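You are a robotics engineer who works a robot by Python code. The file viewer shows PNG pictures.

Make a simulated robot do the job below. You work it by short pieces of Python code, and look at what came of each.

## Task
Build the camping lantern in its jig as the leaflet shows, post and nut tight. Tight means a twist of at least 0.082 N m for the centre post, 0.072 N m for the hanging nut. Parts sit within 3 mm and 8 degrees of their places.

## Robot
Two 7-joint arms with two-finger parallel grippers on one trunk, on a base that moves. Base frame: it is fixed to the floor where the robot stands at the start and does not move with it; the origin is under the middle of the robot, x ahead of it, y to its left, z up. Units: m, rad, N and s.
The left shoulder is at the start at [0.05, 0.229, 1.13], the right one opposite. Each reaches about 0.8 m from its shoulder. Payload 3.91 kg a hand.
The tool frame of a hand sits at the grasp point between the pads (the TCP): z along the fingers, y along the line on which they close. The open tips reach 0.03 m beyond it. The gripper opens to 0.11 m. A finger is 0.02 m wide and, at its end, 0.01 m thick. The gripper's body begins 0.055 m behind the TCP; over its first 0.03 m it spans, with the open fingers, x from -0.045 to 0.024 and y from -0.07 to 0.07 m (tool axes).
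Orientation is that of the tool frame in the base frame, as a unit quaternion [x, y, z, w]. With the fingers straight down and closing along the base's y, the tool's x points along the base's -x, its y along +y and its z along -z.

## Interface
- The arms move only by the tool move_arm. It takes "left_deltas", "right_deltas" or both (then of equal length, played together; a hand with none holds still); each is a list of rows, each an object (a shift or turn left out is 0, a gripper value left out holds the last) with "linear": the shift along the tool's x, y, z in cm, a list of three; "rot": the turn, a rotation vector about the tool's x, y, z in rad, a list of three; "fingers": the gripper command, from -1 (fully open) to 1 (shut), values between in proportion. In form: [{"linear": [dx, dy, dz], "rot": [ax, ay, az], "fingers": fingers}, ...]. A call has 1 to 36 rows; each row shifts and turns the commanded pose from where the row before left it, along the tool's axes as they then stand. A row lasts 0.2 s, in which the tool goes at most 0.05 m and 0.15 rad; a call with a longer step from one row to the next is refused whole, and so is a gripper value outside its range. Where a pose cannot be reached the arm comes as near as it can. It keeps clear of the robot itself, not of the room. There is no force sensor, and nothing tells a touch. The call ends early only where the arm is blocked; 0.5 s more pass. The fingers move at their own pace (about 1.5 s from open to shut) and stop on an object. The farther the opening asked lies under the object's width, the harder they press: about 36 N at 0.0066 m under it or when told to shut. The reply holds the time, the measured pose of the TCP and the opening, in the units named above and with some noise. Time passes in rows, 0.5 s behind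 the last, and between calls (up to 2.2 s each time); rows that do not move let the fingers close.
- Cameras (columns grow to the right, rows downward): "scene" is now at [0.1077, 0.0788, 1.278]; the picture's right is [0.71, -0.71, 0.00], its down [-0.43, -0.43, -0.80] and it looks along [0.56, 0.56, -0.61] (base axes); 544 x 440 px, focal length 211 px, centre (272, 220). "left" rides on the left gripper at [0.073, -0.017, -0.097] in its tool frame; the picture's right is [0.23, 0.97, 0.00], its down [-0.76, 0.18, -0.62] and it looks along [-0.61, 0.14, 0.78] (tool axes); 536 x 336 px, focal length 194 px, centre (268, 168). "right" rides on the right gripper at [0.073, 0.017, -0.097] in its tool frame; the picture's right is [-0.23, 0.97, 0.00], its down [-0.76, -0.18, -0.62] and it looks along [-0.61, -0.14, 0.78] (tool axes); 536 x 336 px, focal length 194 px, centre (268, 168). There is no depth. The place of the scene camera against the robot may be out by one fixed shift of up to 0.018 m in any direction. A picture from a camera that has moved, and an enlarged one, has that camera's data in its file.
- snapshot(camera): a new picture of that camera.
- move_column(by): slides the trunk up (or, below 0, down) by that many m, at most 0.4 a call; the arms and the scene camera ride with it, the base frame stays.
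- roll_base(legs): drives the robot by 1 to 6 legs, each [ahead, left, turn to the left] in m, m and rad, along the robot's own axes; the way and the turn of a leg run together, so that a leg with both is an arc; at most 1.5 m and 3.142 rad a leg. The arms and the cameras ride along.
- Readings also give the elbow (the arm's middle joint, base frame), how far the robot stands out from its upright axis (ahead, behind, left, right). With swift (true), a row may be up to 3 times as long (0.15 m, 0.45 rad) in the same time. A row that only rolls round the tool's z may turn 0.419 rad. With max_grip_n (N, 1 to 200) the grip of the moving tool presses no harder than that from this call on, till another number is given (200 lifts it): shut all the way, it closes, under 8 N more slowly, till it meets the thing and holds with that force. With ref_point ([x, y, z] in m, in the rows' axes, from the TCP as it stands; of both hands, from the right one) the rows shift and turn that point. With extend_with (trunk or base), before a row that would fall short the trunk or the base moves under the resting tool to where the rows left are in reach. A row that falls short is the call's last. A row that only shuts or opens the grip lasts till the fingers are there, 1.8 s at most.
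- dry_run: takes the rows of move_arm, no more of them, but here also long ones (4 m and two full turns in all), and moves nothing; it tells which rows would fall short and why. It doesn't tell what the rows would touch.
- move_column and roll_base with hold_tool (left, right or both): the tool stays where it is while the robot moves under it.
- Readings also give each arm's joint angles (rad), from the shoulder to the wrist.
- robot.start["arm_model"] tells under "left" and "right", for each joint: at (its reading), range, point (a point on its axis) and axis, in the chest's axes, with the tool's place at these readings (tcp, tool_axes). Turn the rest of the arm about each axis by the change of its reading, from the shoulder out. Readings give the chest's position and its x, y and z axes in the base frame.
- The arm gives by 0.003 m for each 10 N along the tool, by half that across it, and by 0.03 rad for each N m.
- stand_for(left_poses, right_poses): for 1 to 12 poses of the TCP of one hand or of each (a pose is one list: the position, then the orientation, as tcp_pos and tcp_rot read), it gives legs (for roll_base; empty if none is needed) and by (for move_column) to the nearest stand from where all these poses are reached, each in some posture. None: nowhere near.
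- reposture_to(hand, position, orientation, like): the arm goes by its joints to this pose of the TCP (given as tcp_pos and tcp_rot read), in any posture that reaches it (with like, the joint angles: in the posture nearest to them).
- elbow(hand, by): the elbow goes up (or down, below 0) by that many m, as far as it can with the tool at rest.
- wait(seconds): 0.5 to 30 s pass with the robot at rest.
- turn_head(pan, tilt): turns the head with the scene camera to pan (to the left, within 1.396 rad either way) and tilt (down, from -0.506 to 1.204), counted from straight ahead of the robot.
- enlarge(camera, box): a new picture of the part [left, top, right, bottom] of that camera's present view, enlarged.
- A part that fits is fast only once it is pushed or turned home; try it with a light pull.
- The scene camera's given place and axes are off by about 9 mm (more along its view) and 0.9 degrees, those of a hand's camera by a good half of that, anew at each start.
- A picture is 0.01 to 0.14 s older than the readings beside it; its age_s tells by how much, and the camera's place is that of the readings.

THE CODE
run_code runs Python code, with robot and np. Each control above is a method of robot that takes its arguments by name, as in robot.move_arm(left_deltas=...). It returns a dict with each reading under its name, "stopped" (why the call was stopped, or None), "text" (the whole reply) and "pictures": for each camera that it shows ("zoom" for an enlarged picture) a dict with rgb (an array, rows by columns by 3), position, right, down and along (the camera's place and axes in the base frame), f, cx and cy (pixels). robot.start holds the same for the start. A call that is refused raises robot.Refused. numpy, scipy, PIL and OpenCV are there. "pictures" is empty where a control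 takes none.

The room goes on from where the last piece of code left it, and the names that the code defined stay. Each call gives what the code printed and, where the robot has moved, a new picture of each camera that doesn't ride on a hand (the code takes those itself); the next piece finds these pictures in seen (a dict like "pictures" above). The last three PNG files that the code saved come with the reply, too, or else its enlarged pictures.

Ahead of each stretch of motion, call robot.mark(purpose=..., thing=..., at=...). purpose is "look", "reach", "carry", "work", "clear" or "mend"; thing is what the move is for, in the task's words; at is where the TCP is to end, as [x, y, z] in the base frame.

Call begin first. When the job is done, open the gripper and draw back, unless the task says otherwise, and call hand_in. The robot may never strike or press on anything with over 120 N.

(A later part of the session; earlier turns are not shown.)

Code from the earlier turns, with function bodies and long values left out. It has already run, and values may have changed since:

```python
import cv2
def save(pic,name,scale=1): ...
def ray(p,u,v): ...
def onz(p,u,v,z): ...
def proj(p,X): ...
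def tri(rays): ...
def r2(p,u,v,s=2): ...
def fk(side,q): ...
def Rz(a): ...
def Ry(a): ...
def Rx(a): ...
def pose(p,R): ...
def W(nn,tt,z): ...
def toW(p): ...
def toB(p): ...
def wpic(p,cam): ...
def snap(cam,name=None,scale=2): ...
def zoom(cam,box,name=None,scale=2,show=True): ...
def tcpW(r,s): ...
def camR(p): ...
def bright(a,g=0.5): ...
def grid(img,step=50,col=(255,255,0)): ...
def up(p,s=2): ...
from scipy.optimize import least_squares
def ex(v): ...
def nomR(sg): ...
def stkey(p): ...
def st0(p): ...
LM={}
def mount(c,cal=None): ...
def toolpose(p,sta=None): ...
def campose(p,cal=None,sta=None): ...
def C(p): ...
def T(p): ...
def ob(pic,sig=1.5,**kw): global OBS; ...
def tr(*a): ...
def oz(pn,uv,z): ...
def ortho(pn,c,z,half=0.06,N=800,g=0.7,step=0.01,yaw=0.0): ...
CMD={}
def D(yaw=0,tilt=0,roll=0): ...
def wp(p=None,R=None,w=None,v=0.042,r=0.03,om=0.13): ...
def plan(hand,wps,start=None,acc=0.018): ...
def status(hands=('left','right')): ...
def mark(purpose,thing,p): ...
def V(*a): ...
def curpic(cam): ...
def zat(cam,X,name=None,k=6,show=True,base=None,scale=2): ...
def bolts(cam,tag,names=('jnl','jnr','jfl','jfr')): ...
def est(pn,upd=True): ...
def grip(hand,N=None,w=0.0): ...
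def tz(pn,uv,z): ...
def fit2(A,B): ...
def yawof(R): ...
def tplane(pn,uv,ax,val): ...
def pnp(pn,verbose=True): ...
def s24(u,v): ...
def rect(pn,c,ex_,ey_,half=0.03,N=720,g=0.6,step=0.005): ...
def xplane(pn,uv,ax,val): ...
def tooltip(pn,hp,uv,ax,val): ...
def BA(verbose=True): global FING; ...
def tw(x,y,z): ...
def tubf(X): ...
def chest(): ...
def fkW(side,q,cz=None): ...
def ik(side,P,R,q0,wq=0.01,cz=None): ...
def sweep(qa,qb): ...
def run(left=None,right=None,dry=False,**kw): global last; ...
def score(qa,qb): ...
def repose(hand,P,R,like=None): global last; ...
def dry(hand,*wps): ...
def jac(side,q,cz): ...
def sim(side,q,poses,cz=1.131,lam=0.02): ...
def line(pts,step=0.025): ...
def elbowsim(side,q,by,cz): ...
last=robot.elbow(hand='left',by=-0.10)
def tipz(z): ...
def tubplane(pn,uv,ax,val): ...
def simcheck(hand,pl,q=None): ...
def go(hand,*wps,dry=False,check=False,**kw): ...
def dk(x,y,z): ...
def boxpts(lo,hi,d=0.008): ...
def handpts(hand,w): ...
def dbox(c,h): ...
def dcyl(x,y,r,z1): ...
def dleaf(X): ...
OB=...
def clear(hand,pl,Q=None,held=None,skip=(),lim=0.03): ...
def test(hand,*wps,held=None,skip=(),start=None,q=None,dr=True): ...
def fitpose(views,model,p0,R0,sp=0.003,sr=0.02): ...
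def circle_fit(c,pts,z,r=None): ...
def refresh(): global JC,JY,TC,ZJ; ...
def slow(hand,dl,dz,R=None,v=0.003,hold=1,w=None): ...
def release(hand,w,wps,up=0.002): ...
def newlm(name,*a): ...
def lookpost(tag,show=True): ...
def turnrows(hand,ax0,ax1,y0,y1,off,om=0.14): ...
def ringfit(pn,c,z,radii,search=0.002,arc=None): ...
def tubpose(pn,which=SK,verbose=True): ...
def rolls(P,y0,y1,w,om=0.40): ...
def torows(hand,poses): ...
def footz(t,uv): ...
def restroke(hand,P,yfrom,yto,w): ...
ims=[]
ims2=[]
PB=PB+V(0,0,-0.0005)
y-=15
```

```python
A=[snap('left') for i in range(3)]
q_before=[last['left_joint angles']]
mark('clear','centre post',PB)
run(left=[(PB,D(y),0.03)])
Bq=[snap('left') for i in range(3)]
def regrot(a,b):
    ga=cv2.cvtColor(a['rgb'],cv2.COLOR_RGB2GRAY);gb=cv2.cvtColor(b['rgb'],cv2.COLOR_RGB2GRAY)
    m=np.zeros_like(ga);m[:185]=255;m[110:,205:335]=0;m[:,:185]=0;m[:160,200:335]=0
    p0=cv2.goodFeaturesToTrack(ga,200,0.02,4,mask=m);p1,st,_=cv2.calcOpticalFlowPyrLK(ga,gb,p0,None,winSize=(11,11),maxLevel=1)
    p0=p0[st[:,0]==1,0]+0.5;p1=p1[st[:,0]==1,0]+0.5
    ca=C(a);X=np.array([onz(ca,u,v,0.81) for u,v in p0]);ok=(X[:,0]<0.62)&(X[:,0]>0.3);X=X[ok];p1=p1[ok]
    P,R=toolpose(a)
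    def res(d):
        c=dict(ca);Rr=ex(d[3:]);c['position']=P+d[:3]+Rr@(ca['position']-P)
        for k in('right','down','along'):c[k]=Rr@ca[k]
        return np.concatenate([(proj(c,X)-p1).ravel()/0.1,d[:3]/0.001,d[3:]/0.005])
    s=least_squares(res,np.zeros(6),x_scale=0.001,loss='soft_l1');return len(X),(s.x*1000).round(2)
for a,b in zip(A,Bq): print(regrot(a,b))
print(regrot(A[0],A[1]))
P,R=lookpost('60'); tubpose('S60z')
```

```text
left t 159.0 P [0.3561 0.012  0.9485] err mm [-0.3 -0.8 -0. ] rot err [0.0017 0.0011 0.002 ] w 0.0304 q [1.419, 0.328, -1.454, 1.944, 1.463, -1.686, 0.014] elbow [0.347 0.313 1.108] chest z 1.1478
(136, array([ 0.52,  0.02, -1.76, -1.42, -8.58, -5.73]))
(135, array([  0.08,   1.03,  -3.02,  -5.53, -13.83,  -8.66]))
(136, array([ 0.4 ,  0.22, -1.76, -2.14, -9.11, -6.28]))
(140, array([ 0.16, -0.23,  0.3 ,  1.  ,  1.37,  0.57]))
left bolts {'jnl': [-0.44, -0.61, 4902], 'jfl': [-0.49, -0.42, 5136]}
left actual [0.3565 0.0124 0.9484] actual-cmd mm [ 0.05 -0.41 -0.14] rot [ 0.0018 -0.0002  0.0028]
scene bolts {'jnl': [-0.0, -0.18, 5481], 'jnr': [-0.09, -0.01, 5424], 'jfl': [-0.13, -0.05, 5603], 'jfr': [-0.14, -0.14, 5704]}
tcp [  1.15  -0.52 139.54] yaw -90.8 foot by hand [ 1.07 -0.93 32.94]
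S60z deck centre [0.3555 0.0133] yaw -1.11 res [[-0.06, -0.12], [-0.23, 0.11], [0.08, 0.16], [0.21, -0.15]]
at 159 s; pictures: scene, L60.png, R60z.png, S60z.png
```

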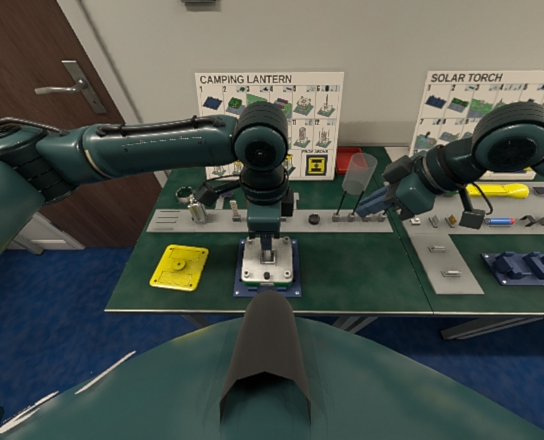

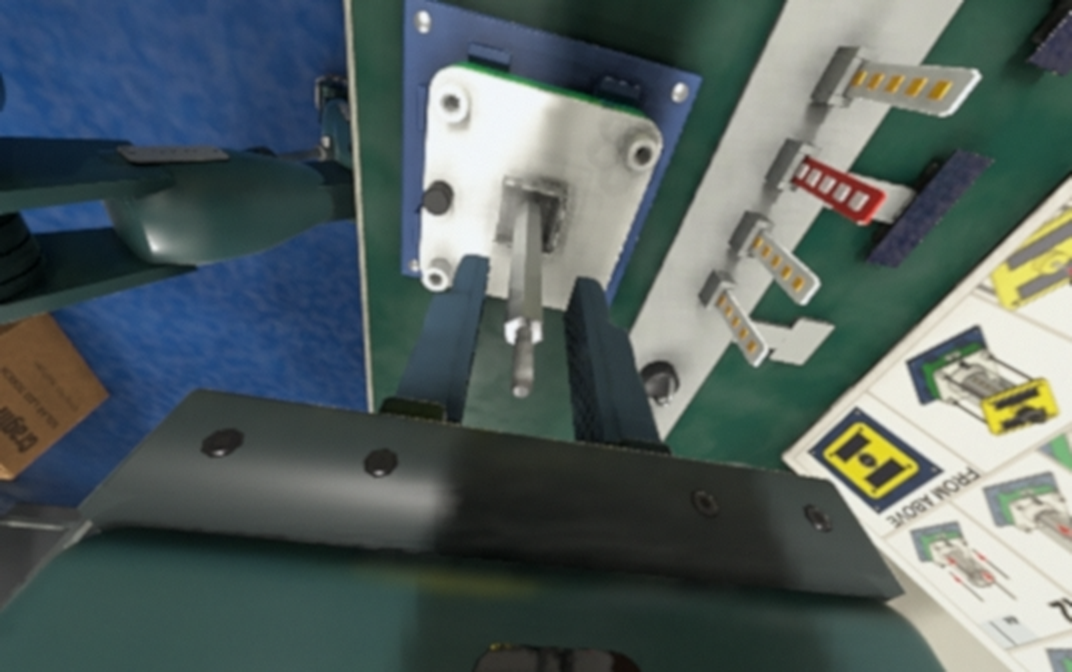

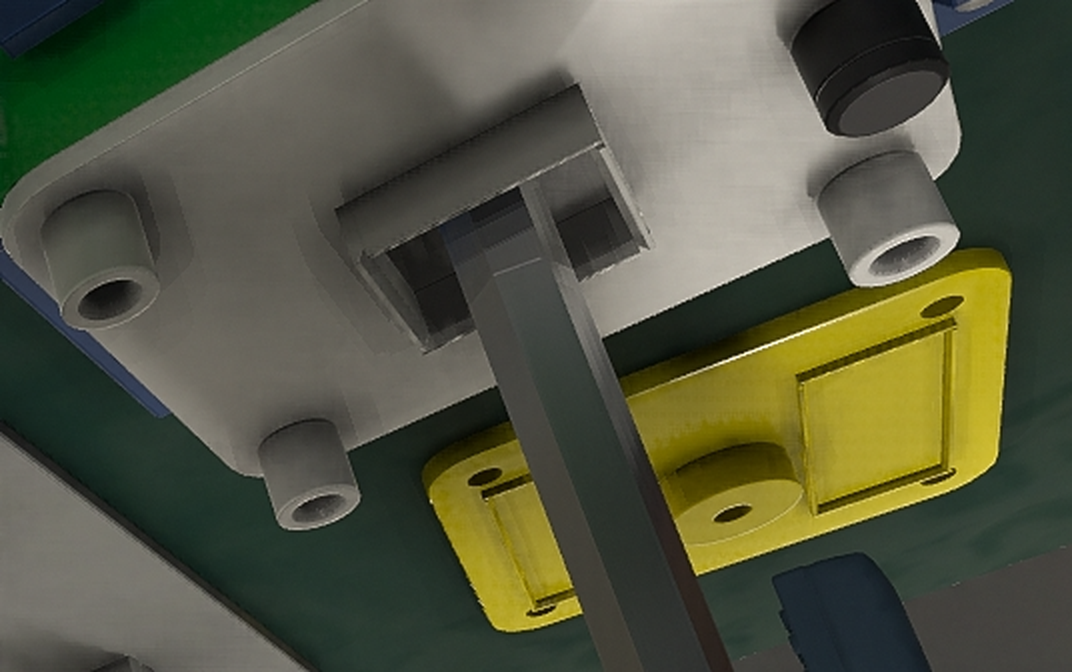

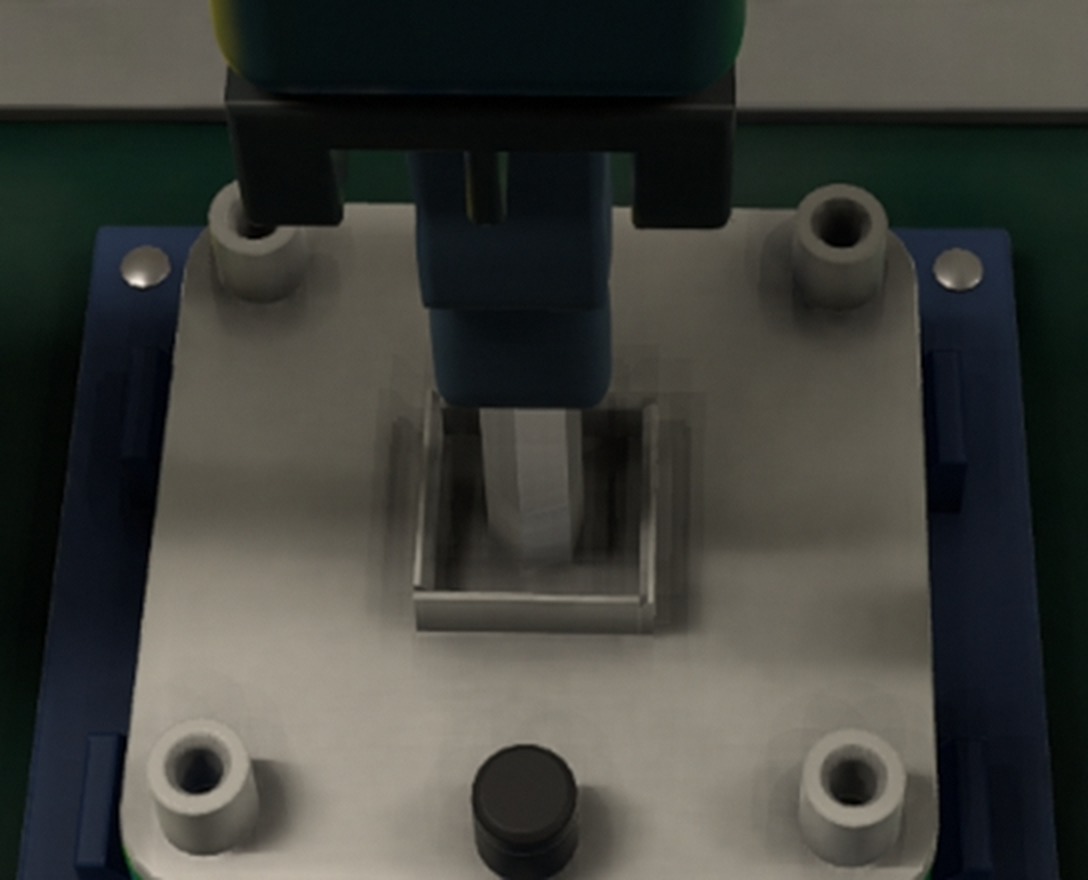

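```python
c,ya=tubpose('S60z'); TC=V(c[0],c[1],ZJ); JY=np.radians(-1.1)
OB.pop('stud'); OB['post']=dcyl(TC[0],TC[1],0.007,ZJ+0.165); OB['tub']=dbox((TC[0],TC[1],ZJ+0.02),(0.052,0.052,0.029))
TW=V(0.4977,0.2023,0.877)
p0=CMD['left'][0]
W1=[wp(p0+V(0,0.04,0.008),D(-90),0.036,v=0.025,r=0.03),wp(V(TW[0],TW[1],0.957),D(-89),0.042,r=0.02),wp(V(TW[0],TW[1],0.935),v=0.008)]
qe,st=test('left',*W1)
qe,st=test('left',wp(V(TW[0],TW[1],0.889)),start=st,q=qe)
qe,st=test('left',wp(V(TW[0],TW[1],0.96),r=0.05),wp(tw(0.03,0.04,0.27),r=0.03),wp(tw(0,0,0.26),D(-91)),wp(tw(0,0,0.119)),start=st,q=qe)
print([k for k in LM if k.startswith('t')])
```

```text
S60z deck centre [0.3555 0.0133] yaw -1.11 res [[-0.06, -0.12], [-0.23, 0.11], [0.08, 0.16], [0.21, -0.15]]
sim left end [ 1.41  0.73 -1.42  1.62  1.45 -1.62 -0.67] max q2 0.73 margins [1.52 0.78 1.12 0.49 1.37 0.31 2.33] err 0.0 elbow [0.29 0.42 1.11]
clearance mm: {'post/fing': 8.4, 'tower/fing': 28.8}
11 rows: every row is in reach
sim left end [ 1.34  0.72 -1.45  1.6   1.39 -1.54 -0.68] max q2 0.73 margins [1.58 1.12 1.11 0.89 1.43 0.41 2.32] err 0.0 elbow [0.29 0.42 1.09]
clearance mm: {'tower/fing': 0.8}
sim left end [ 1.42  0.34 -1.52  1.95  1.44 -1.63  0.02] max q2 0.73 margins [1.31 0.71 1.05 0.56 1.12 0.16 2.32] err 0.0 elbow [0.35 0.31 1.1 ]
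clearance mm: {'tower/fing': 0.8, 'post/fing': 8.0, 'post/body': 9.0}
['trl', 'trr', 'trfl', 'tnr', 'tnl', 'tfl', 'tfr']
at 159 s; pictures: scene
```

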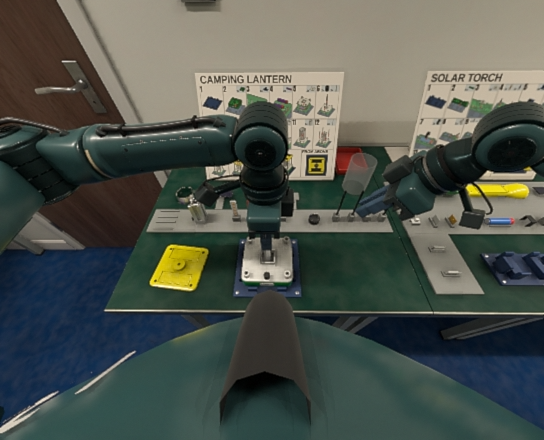

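```python
mark('reach','metal tower',V(TW[0],TW[1],0.889))
pl=plan('left',W1); run(left=pl+[pl[-1]])
snap('left','L61'); zat('left',TW,'L61t',k=4); zat('scene',TW,'S61t',k=7); bolts('scene','S61'); pnp('S61t'); bolts('left','L61')
```

```text
left t 161.9 P [0.495  0.2023 0.9342] err mm [-2.7  0.  -0.8] rot err [ 0.0039 -0.0022 -0.0007] w 0.0425 q [1.412, 0.73, -1.401, 1.632, 1.452, -1.642, -0.667] elbow [0.291 0.421 1.105] chest z 1.1401
scene bolts {'jnl': [-0.11, -0.12, 5446], 'jnr': [-0.19, -0.03, 5441], 'jfl': [-0.18, -0.1, 5498], 'jfr': [-0.13, -0.14, 5486]}
pnp ('scene', 161.9) 4 pts [ 0.0001  0.      0.      0.     -0.0001  0.0001] max res 0.1
left bolts {'jnl': [-0.77, -1.19, 5132]}
at 162 s; pictures: scene, L61.png, L61t.png, S61t.png
```

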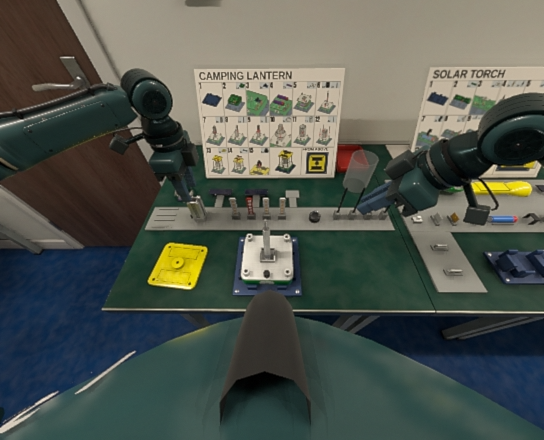

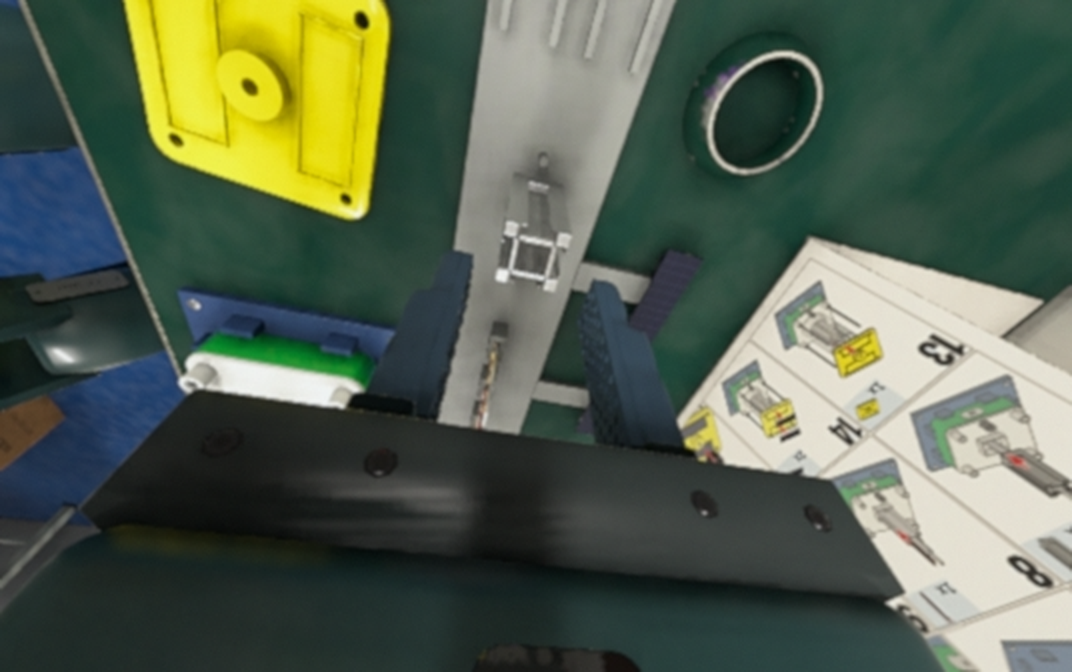

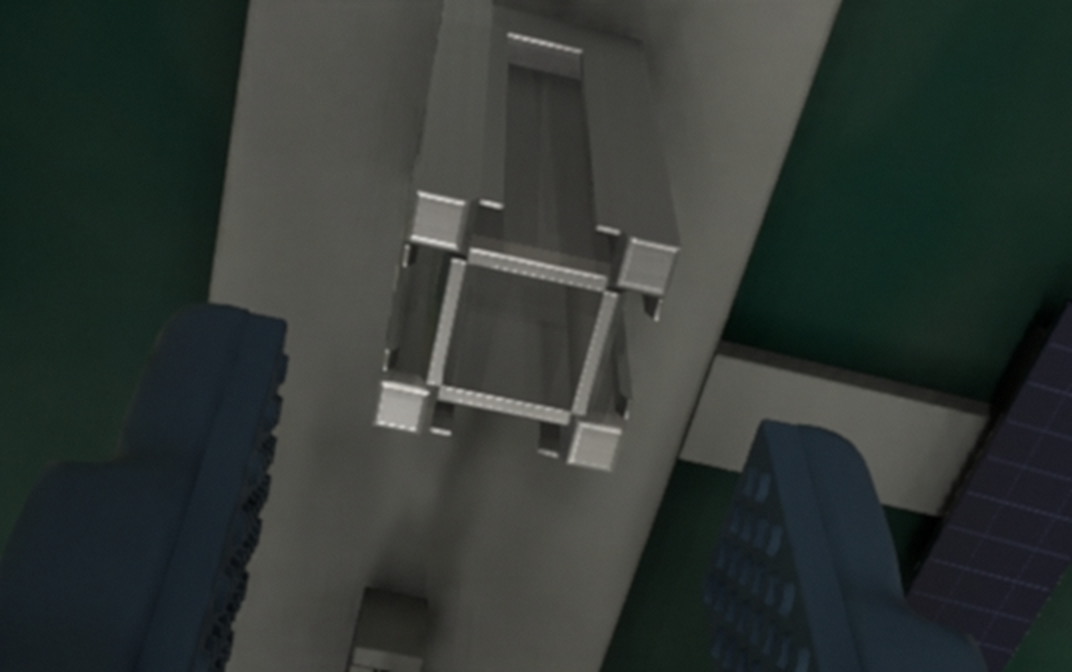

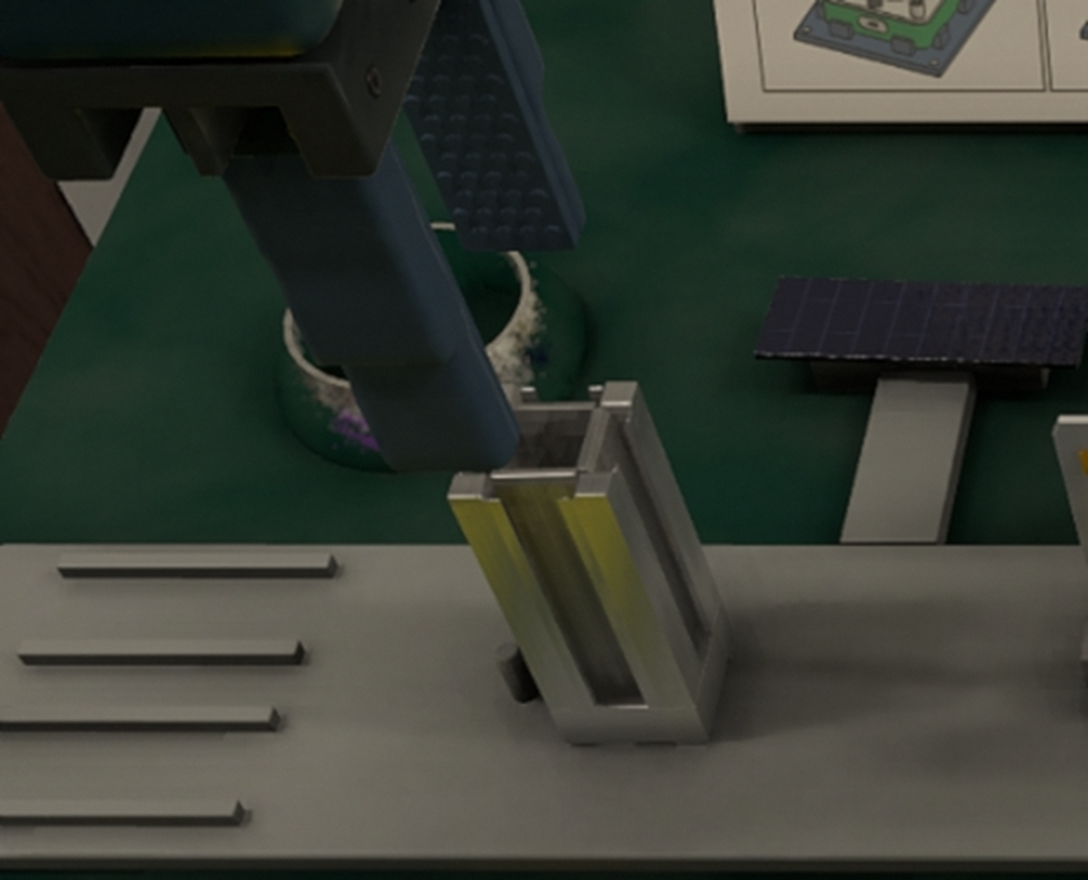

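```python
pnp('L61t'); P,R=est('L61t')
cs=[(418,193),(679,248),(611,470),(376,423)]
print(tr('L61t',cs[0],'S61t',(448,498)),tr('L61t',cs[3],'S61t',(607,498)),tr('L61t',cs[2],'S61t',(636,383)))
X=np.array([oz('L61t',uv,0.877) for uv in cs]); print(X, X.mean(0), np.linalg.norm(X-np.roll(X,1,0),axis=1))
save(np.hstack([ortho('L61t',X.mean(0),0.877,0.02,600,step=0.005),ortho('L61t',X.mean(0),0.875,0.02,600,step=0.005)]),'a.png')
zat('left',V(0.59,0.271,0.815),'L61r',k=3); zat('left',V(0.355,0.2256,0.81),'L61c',k=2.5)
```

```text
pnp ('left', 161.9) 1 pts [ 0.0002  0.0004 -0.0005  0.0003 -0.0003 -0.0002] max res 0.3
left actual [0.4953 0.2022 0.9329] actual-cmd mm [-2.43 -0.11 -2.12] rot [ 0.0035 -0.0032 -0.0004]
(array([0.4828, 0.2158, 0.878 ]), 0.09) (array([0.4834, 0.1881, 0.8771]), 0.09) (array([0.5107, 0.1888, 0.8778]), 0.37)
[[0.4827 0.2155 0.877 ]
 [0.5102 0.2162 0.877 ]
 [0.5106 0.1886 0.877 ]
 [0.4834 0.1882 0.877 ]] [0.4967 0.2021 0.877 ] [0.0273 0.0275 0.0276 0.0273]
at 162 s; pictures: a.png, L61r.png, L61c.png
```

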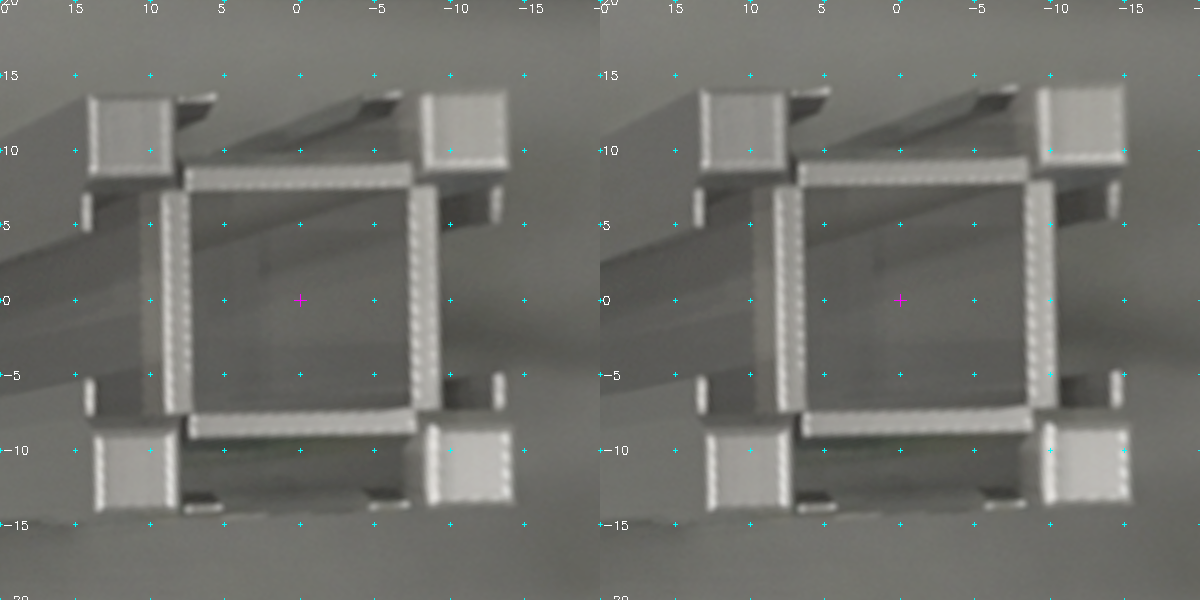

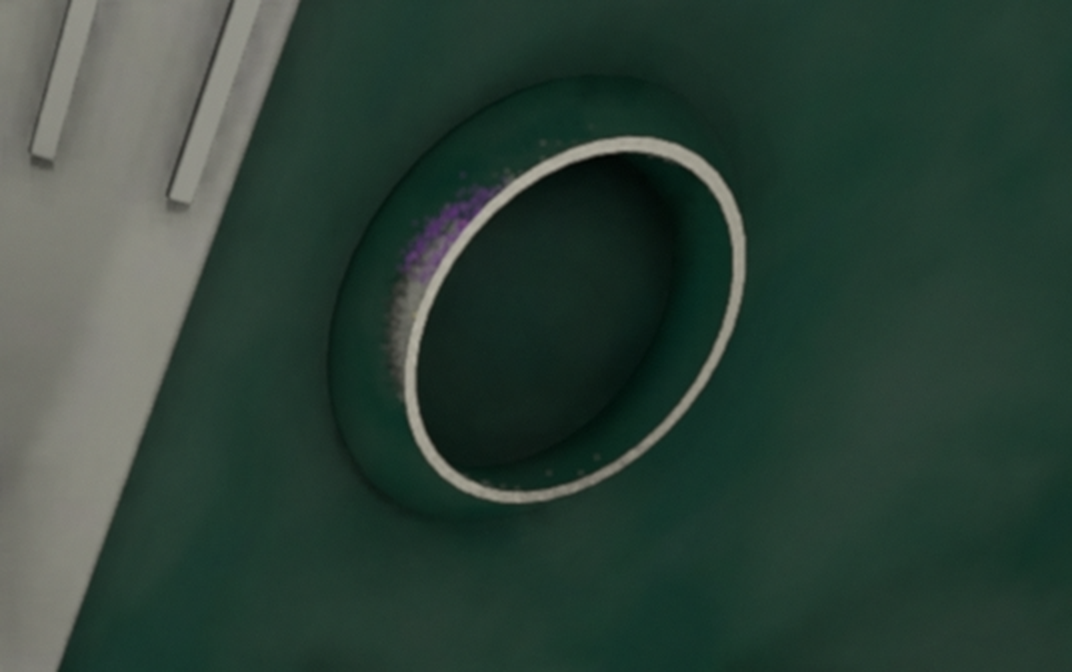

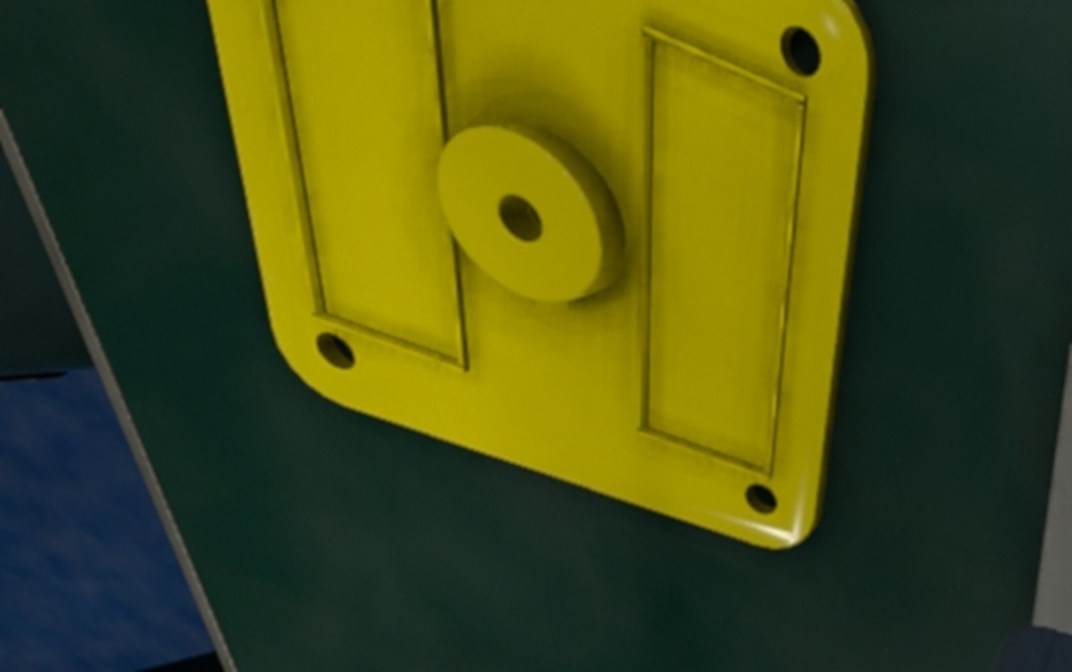

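```python
TW=V(0.4968,0.2022,0.8775)
PG=V(TW[0]+0.0006,TW[1],TW[2]+0.0125)
mark('reach','metal tower',PG)
pl=plan('left',[wp(PG+V(0,0,0.008),D(-88.8),0.038,v=0.015,r=0.002),wp(PG,v=0.004)])
run(left=pl)
grip('left',22)
snap('left','L62'); zat('left',TW+V(0,0,-0.02),'L62t',k=2.5); zat('scene',TW+V(0,0,-0.02),'S62t',k=7); bolts('scene','S62'); pnp('S62t')
```

```text
left t 163.2 P [0.4972 0.204  0.8896] err mm [-0.2  1.8 -0.4] rot err [ 0.0055 -0.0011  0.0041] w 0.038 q [1.353, 0.723, -1.426, 1.613, 1.403, -1.58, -0.668] elbow [0.289 0.419 1.082] chest z 1.1321
left t 164.2 P [0.4973 0.204  0.8897] err mm [-0.1  1.8 -0.3] rot err [ 0.0055 -0.0011  0.0041] w 0.0275 q [1.351, 0.723, -1.426, 1.613, 1.403, -1.58, -0.668] elbow [0.289 0.419 1.082] chest z 1.1321
scene bolts {'jnl': [-0.12, -0.12, 5385], 'jnr': [-0.15, -0.04, 5346], 'jfl': [-0.16, -0.15, 5488], 'jfr': [-0.16, -0.13, 5530]}
pnp ('scene', 164.2) 4 pts [ 0.0001  0.0001  0.0001  0.0001 -0.0001  0.0001] max res 0.2
at 164 s; pictures: scene, L62.png, L62t.png, S62t.png
```

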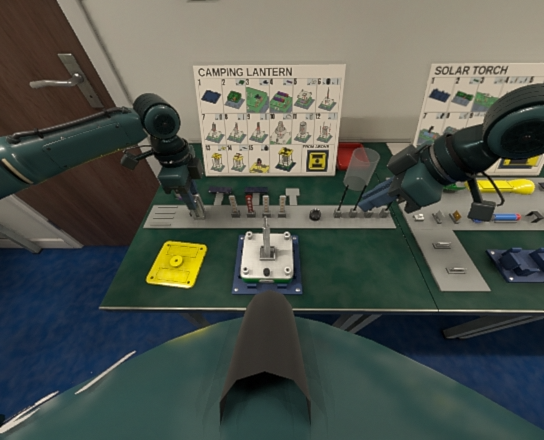

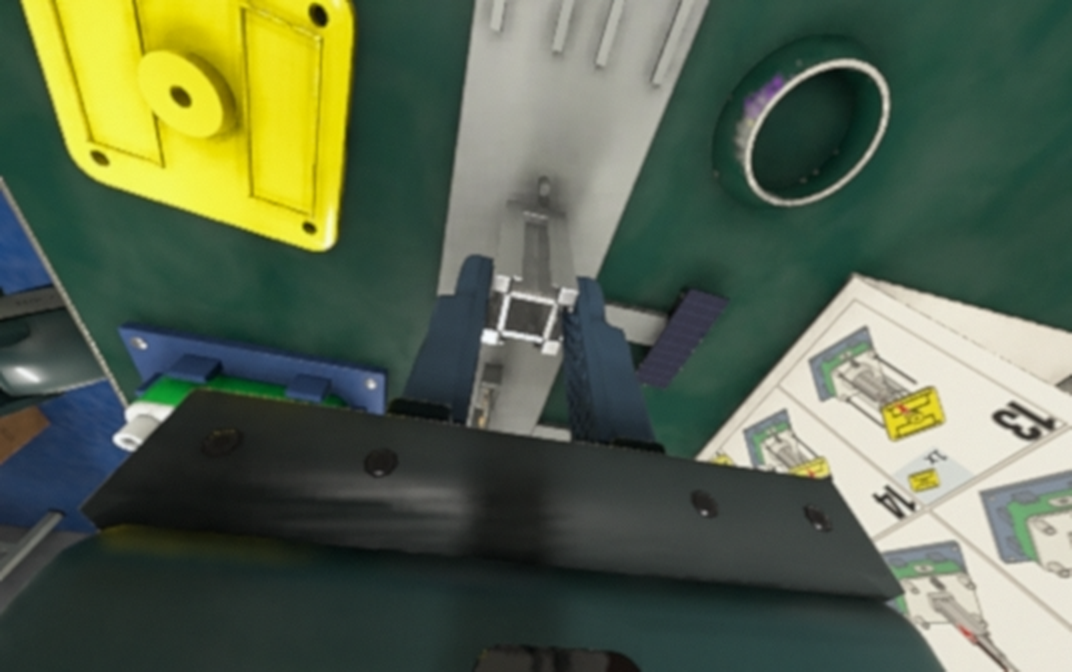

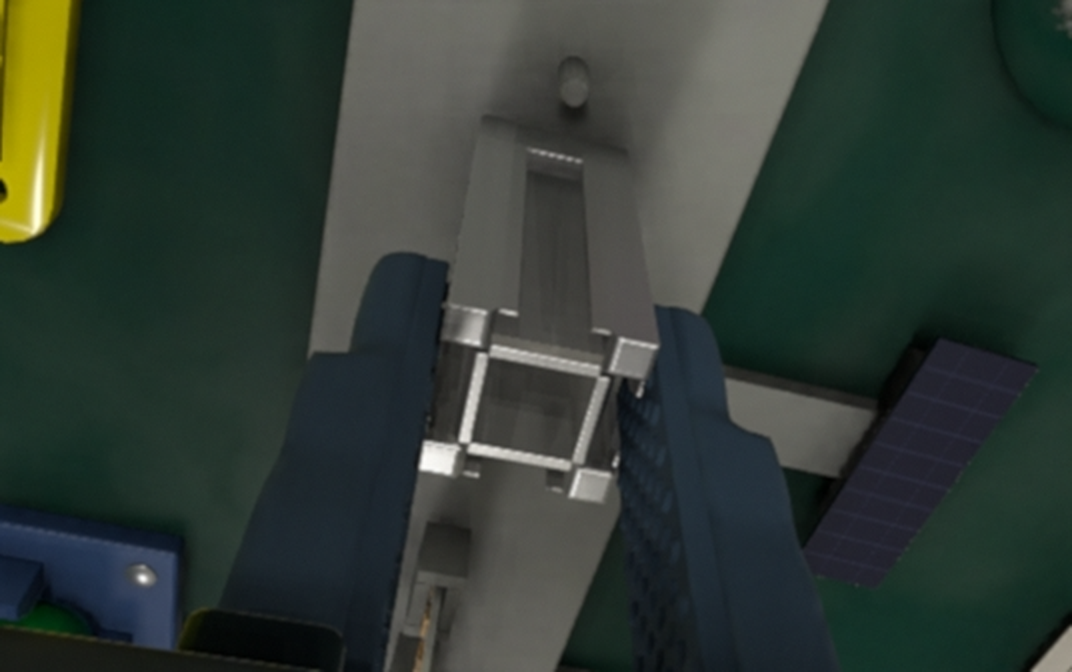

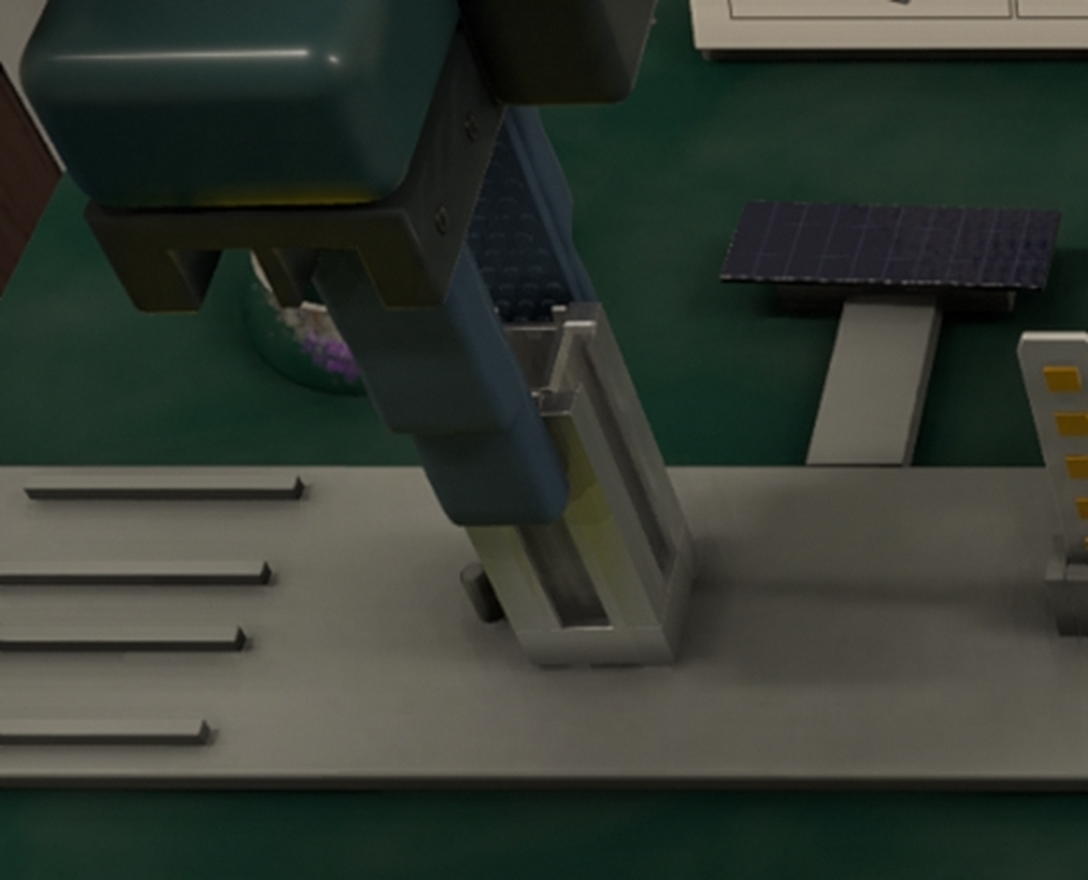

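```python
h=0.0139
# tower model in tool-like axes: origin top centre, z down
TM=dict(a=(h,-h,0),b=(h,h,0),c=(-h,h,0),d=(-h,-h,0),e=(h,-h,0.072),f=(h,h,0.072))
tp,tR=fitpose([(T('L62t'),dict(a=(445,306),b=(657,346),c=(603,503),d=(418,467),e=(481,116),f=(628,151)))],TM,V(0,0,0.0122),np.eye(3),sp=0.002,sr=0.006)
print(tp*1000,(tp+tR@V(0,0,0.072))*1000)
heldT=boxpts((-h,-h,0.012),(h,h,0.0845))
OB.pop('tower')
PH=tw(0,0,0.165+0.0845+0.010)
W2=[wp(PG+V(0,0,0.075),v=0.03,r=0.05),wp(tw(0.045,0.06,0.265),D(-90.5),r=0.04),wp(PH+V(0,0,0.004),D(-91.1),v=0.02,r=0.002),wp(PH,v=0.004)]
qe,st=test('left',*W2,held=heldT)
```

```text
fit max res 1.4 shift [-1.19 -0.01  0.44] rot [-0.0049 -0.0062 -0.0012]
[-1.1893 -0.0106 12.6449] [-1.6352  0.341  84.6426]
sim left end [ 1.68  0.29 -1.27  1.87  1.77 -1.85  0.03] max q2 0.73 margins [1.28 0.7  1.16 0.64 1.08 0.12 2.33] err 0.0 elbow [0.35 0.3  1.17]
clearance mm: {'post/held': 10.0}
13 rows: every row is in reach
at 164 s; pictures: scene
```

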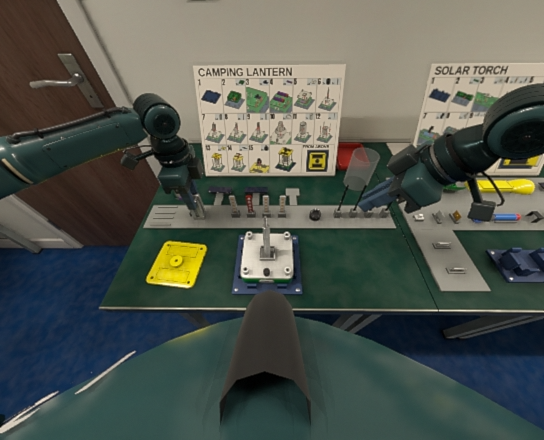

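```python
tR=ex(V(-0.001,-0.006,0)); tp=V(-0.0012,0.0001,0.0126)
RT=D(-91.1)@tR.T
def towerP(zb): return tw(0,0,zb+0.072)-RT@tp
PH=towerP(0.165+0.008)
W2=[wp(PG+V(0,0,0.075),v=0.03,r=0.05),wp(tw(0.045,0.06,0.265),RT,r=0.04),wp(PH+V(0,0,0.005),v=0.02,r=0.002),wp(PH,v=0.003)]
mark('carry','metal tower',towerP(0.035))
pl=plan('left',W2); run(left=pl+[pl[-1]])
def look3(tag,X,kl=3,kr=4,ks=7,show=(1,1,1)):
    snap('left','L'+tag) if False else None
    zat('left',X,'L'+tag+'z',k=kl,show=show[0]); bolts('left','L'+tag); pnp('L'+tag+'z',False); P,R=est('L'+tag+'z')
    zat('right',X,'R'+tag+'z',k=kr,show=show[1]); bolts('right','R'+tag); pnp('R'+tag+'z',False)
    zat('scene',X,'S'+tag+'z',k=ks,show=show[2]); bolts('scene','S'+tag); pnp('S'+tag+'z',False)
    return P,R
P,R=look3('63',tw(0,0,0.16)); print('tower bottom by hand',tubf(P+R@(tp+tR@V(0,0,0.072))))
```

```text
left t 167.7 P [0.3556 0.0142 1.0684] err mm [ 0.2 -0.3  1.9] rot err [0.0018 0.0017 0.0054] w 0.0275 q [1.829, 0.321, -1.431, 1.864, 1.874, -1.714, -0.007] elbow [0.339 0.309 1.212] chest z 1.1323
left bolts {'jnl': [0.81, -0.28, 5036], 'jnr': [0.46, -0.32, 5155], 'jfl': [0.77, -0.46, 5270], 'jfr': [0.54, -0.69, 5610]}
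left actual [0.3548 0.0139 1.0673] actual-cmd mm [-0.59 -0.51  0.81] rot [0.0021 0.0008 0.0023]
right bolts {'jnr': [0.03, 0.3, 5949], 'jfr': [0.28, 0.17, 5273]}
scene bolts {'jnl': [-0.13, -0.15, 5469], 'jnr': [-0.22, -0.07, 5369], 'jfl': [-0.21, -0.15, 5569], 'jfr': [-0.18, -0.19, 5726]}
tower bottom by hand [ -0.65  -0.34 173.81]
at 168 s; pictures: scene, L63z.png, R63z.png, S63z.png
```

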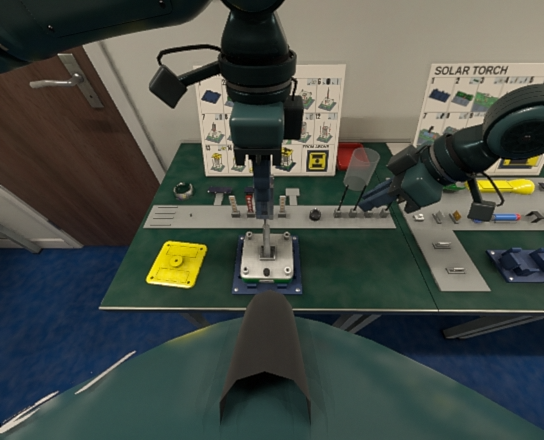

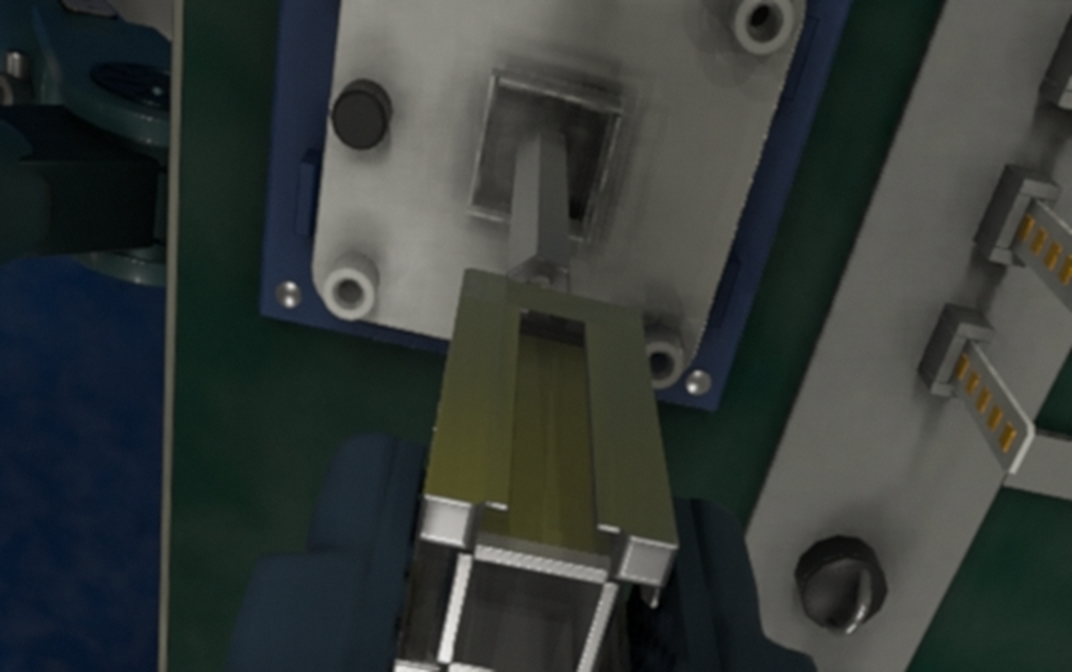

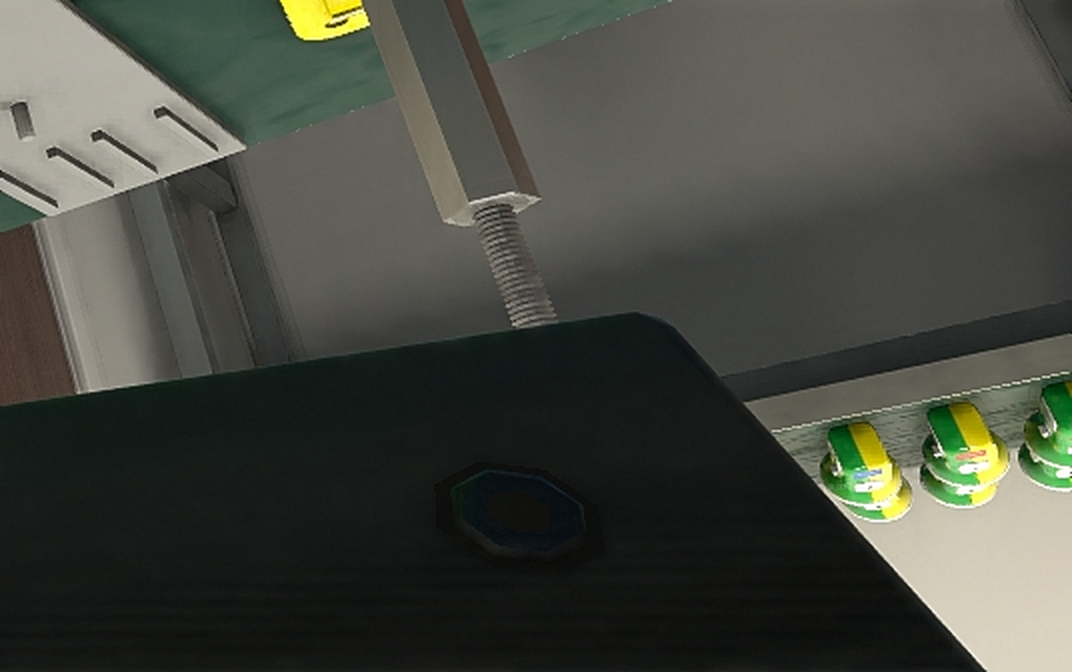

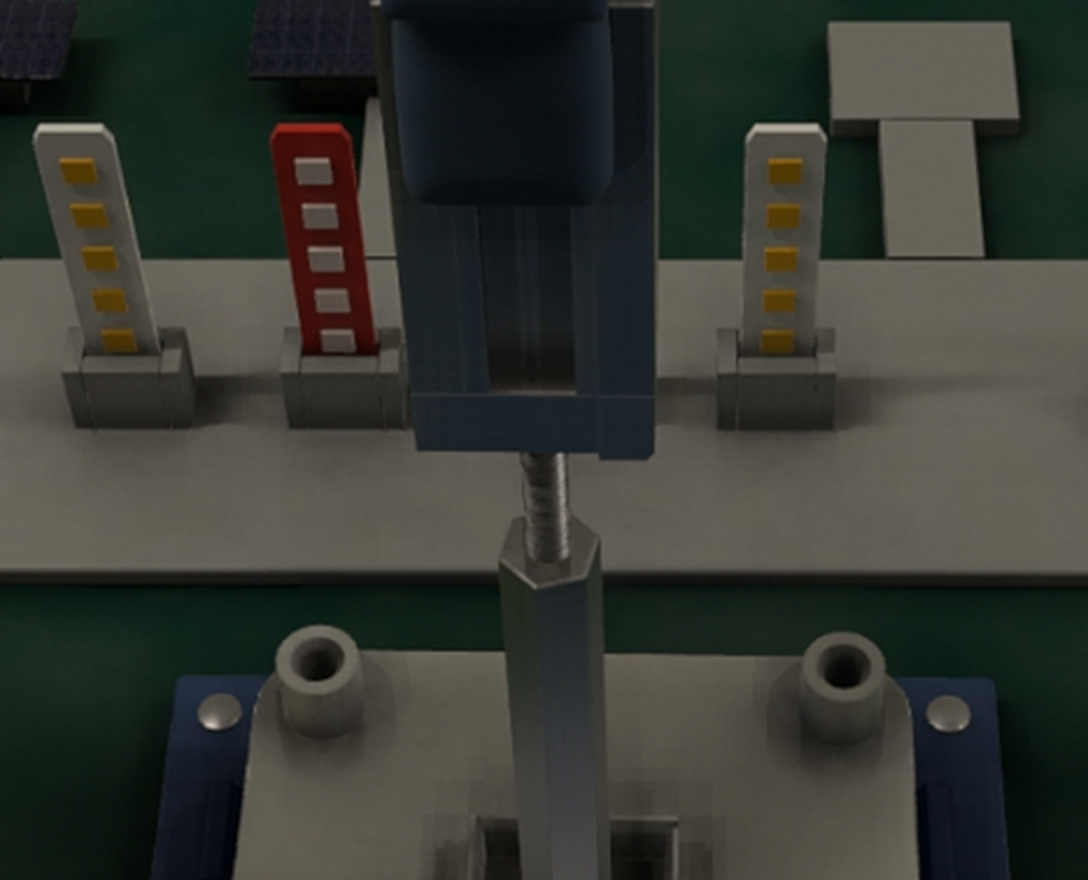

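```python
zat('scene',tw(-0.014,0,0.173),'S63f',k=14); zat('left',tw(0,0.014,0.173),'L63f',k=7); zat('left',tw(0,0,0.04),'L63c',k=9)
```

```text
at 168 s; pictures: S63f.png, L63f.png, L63c.png
```

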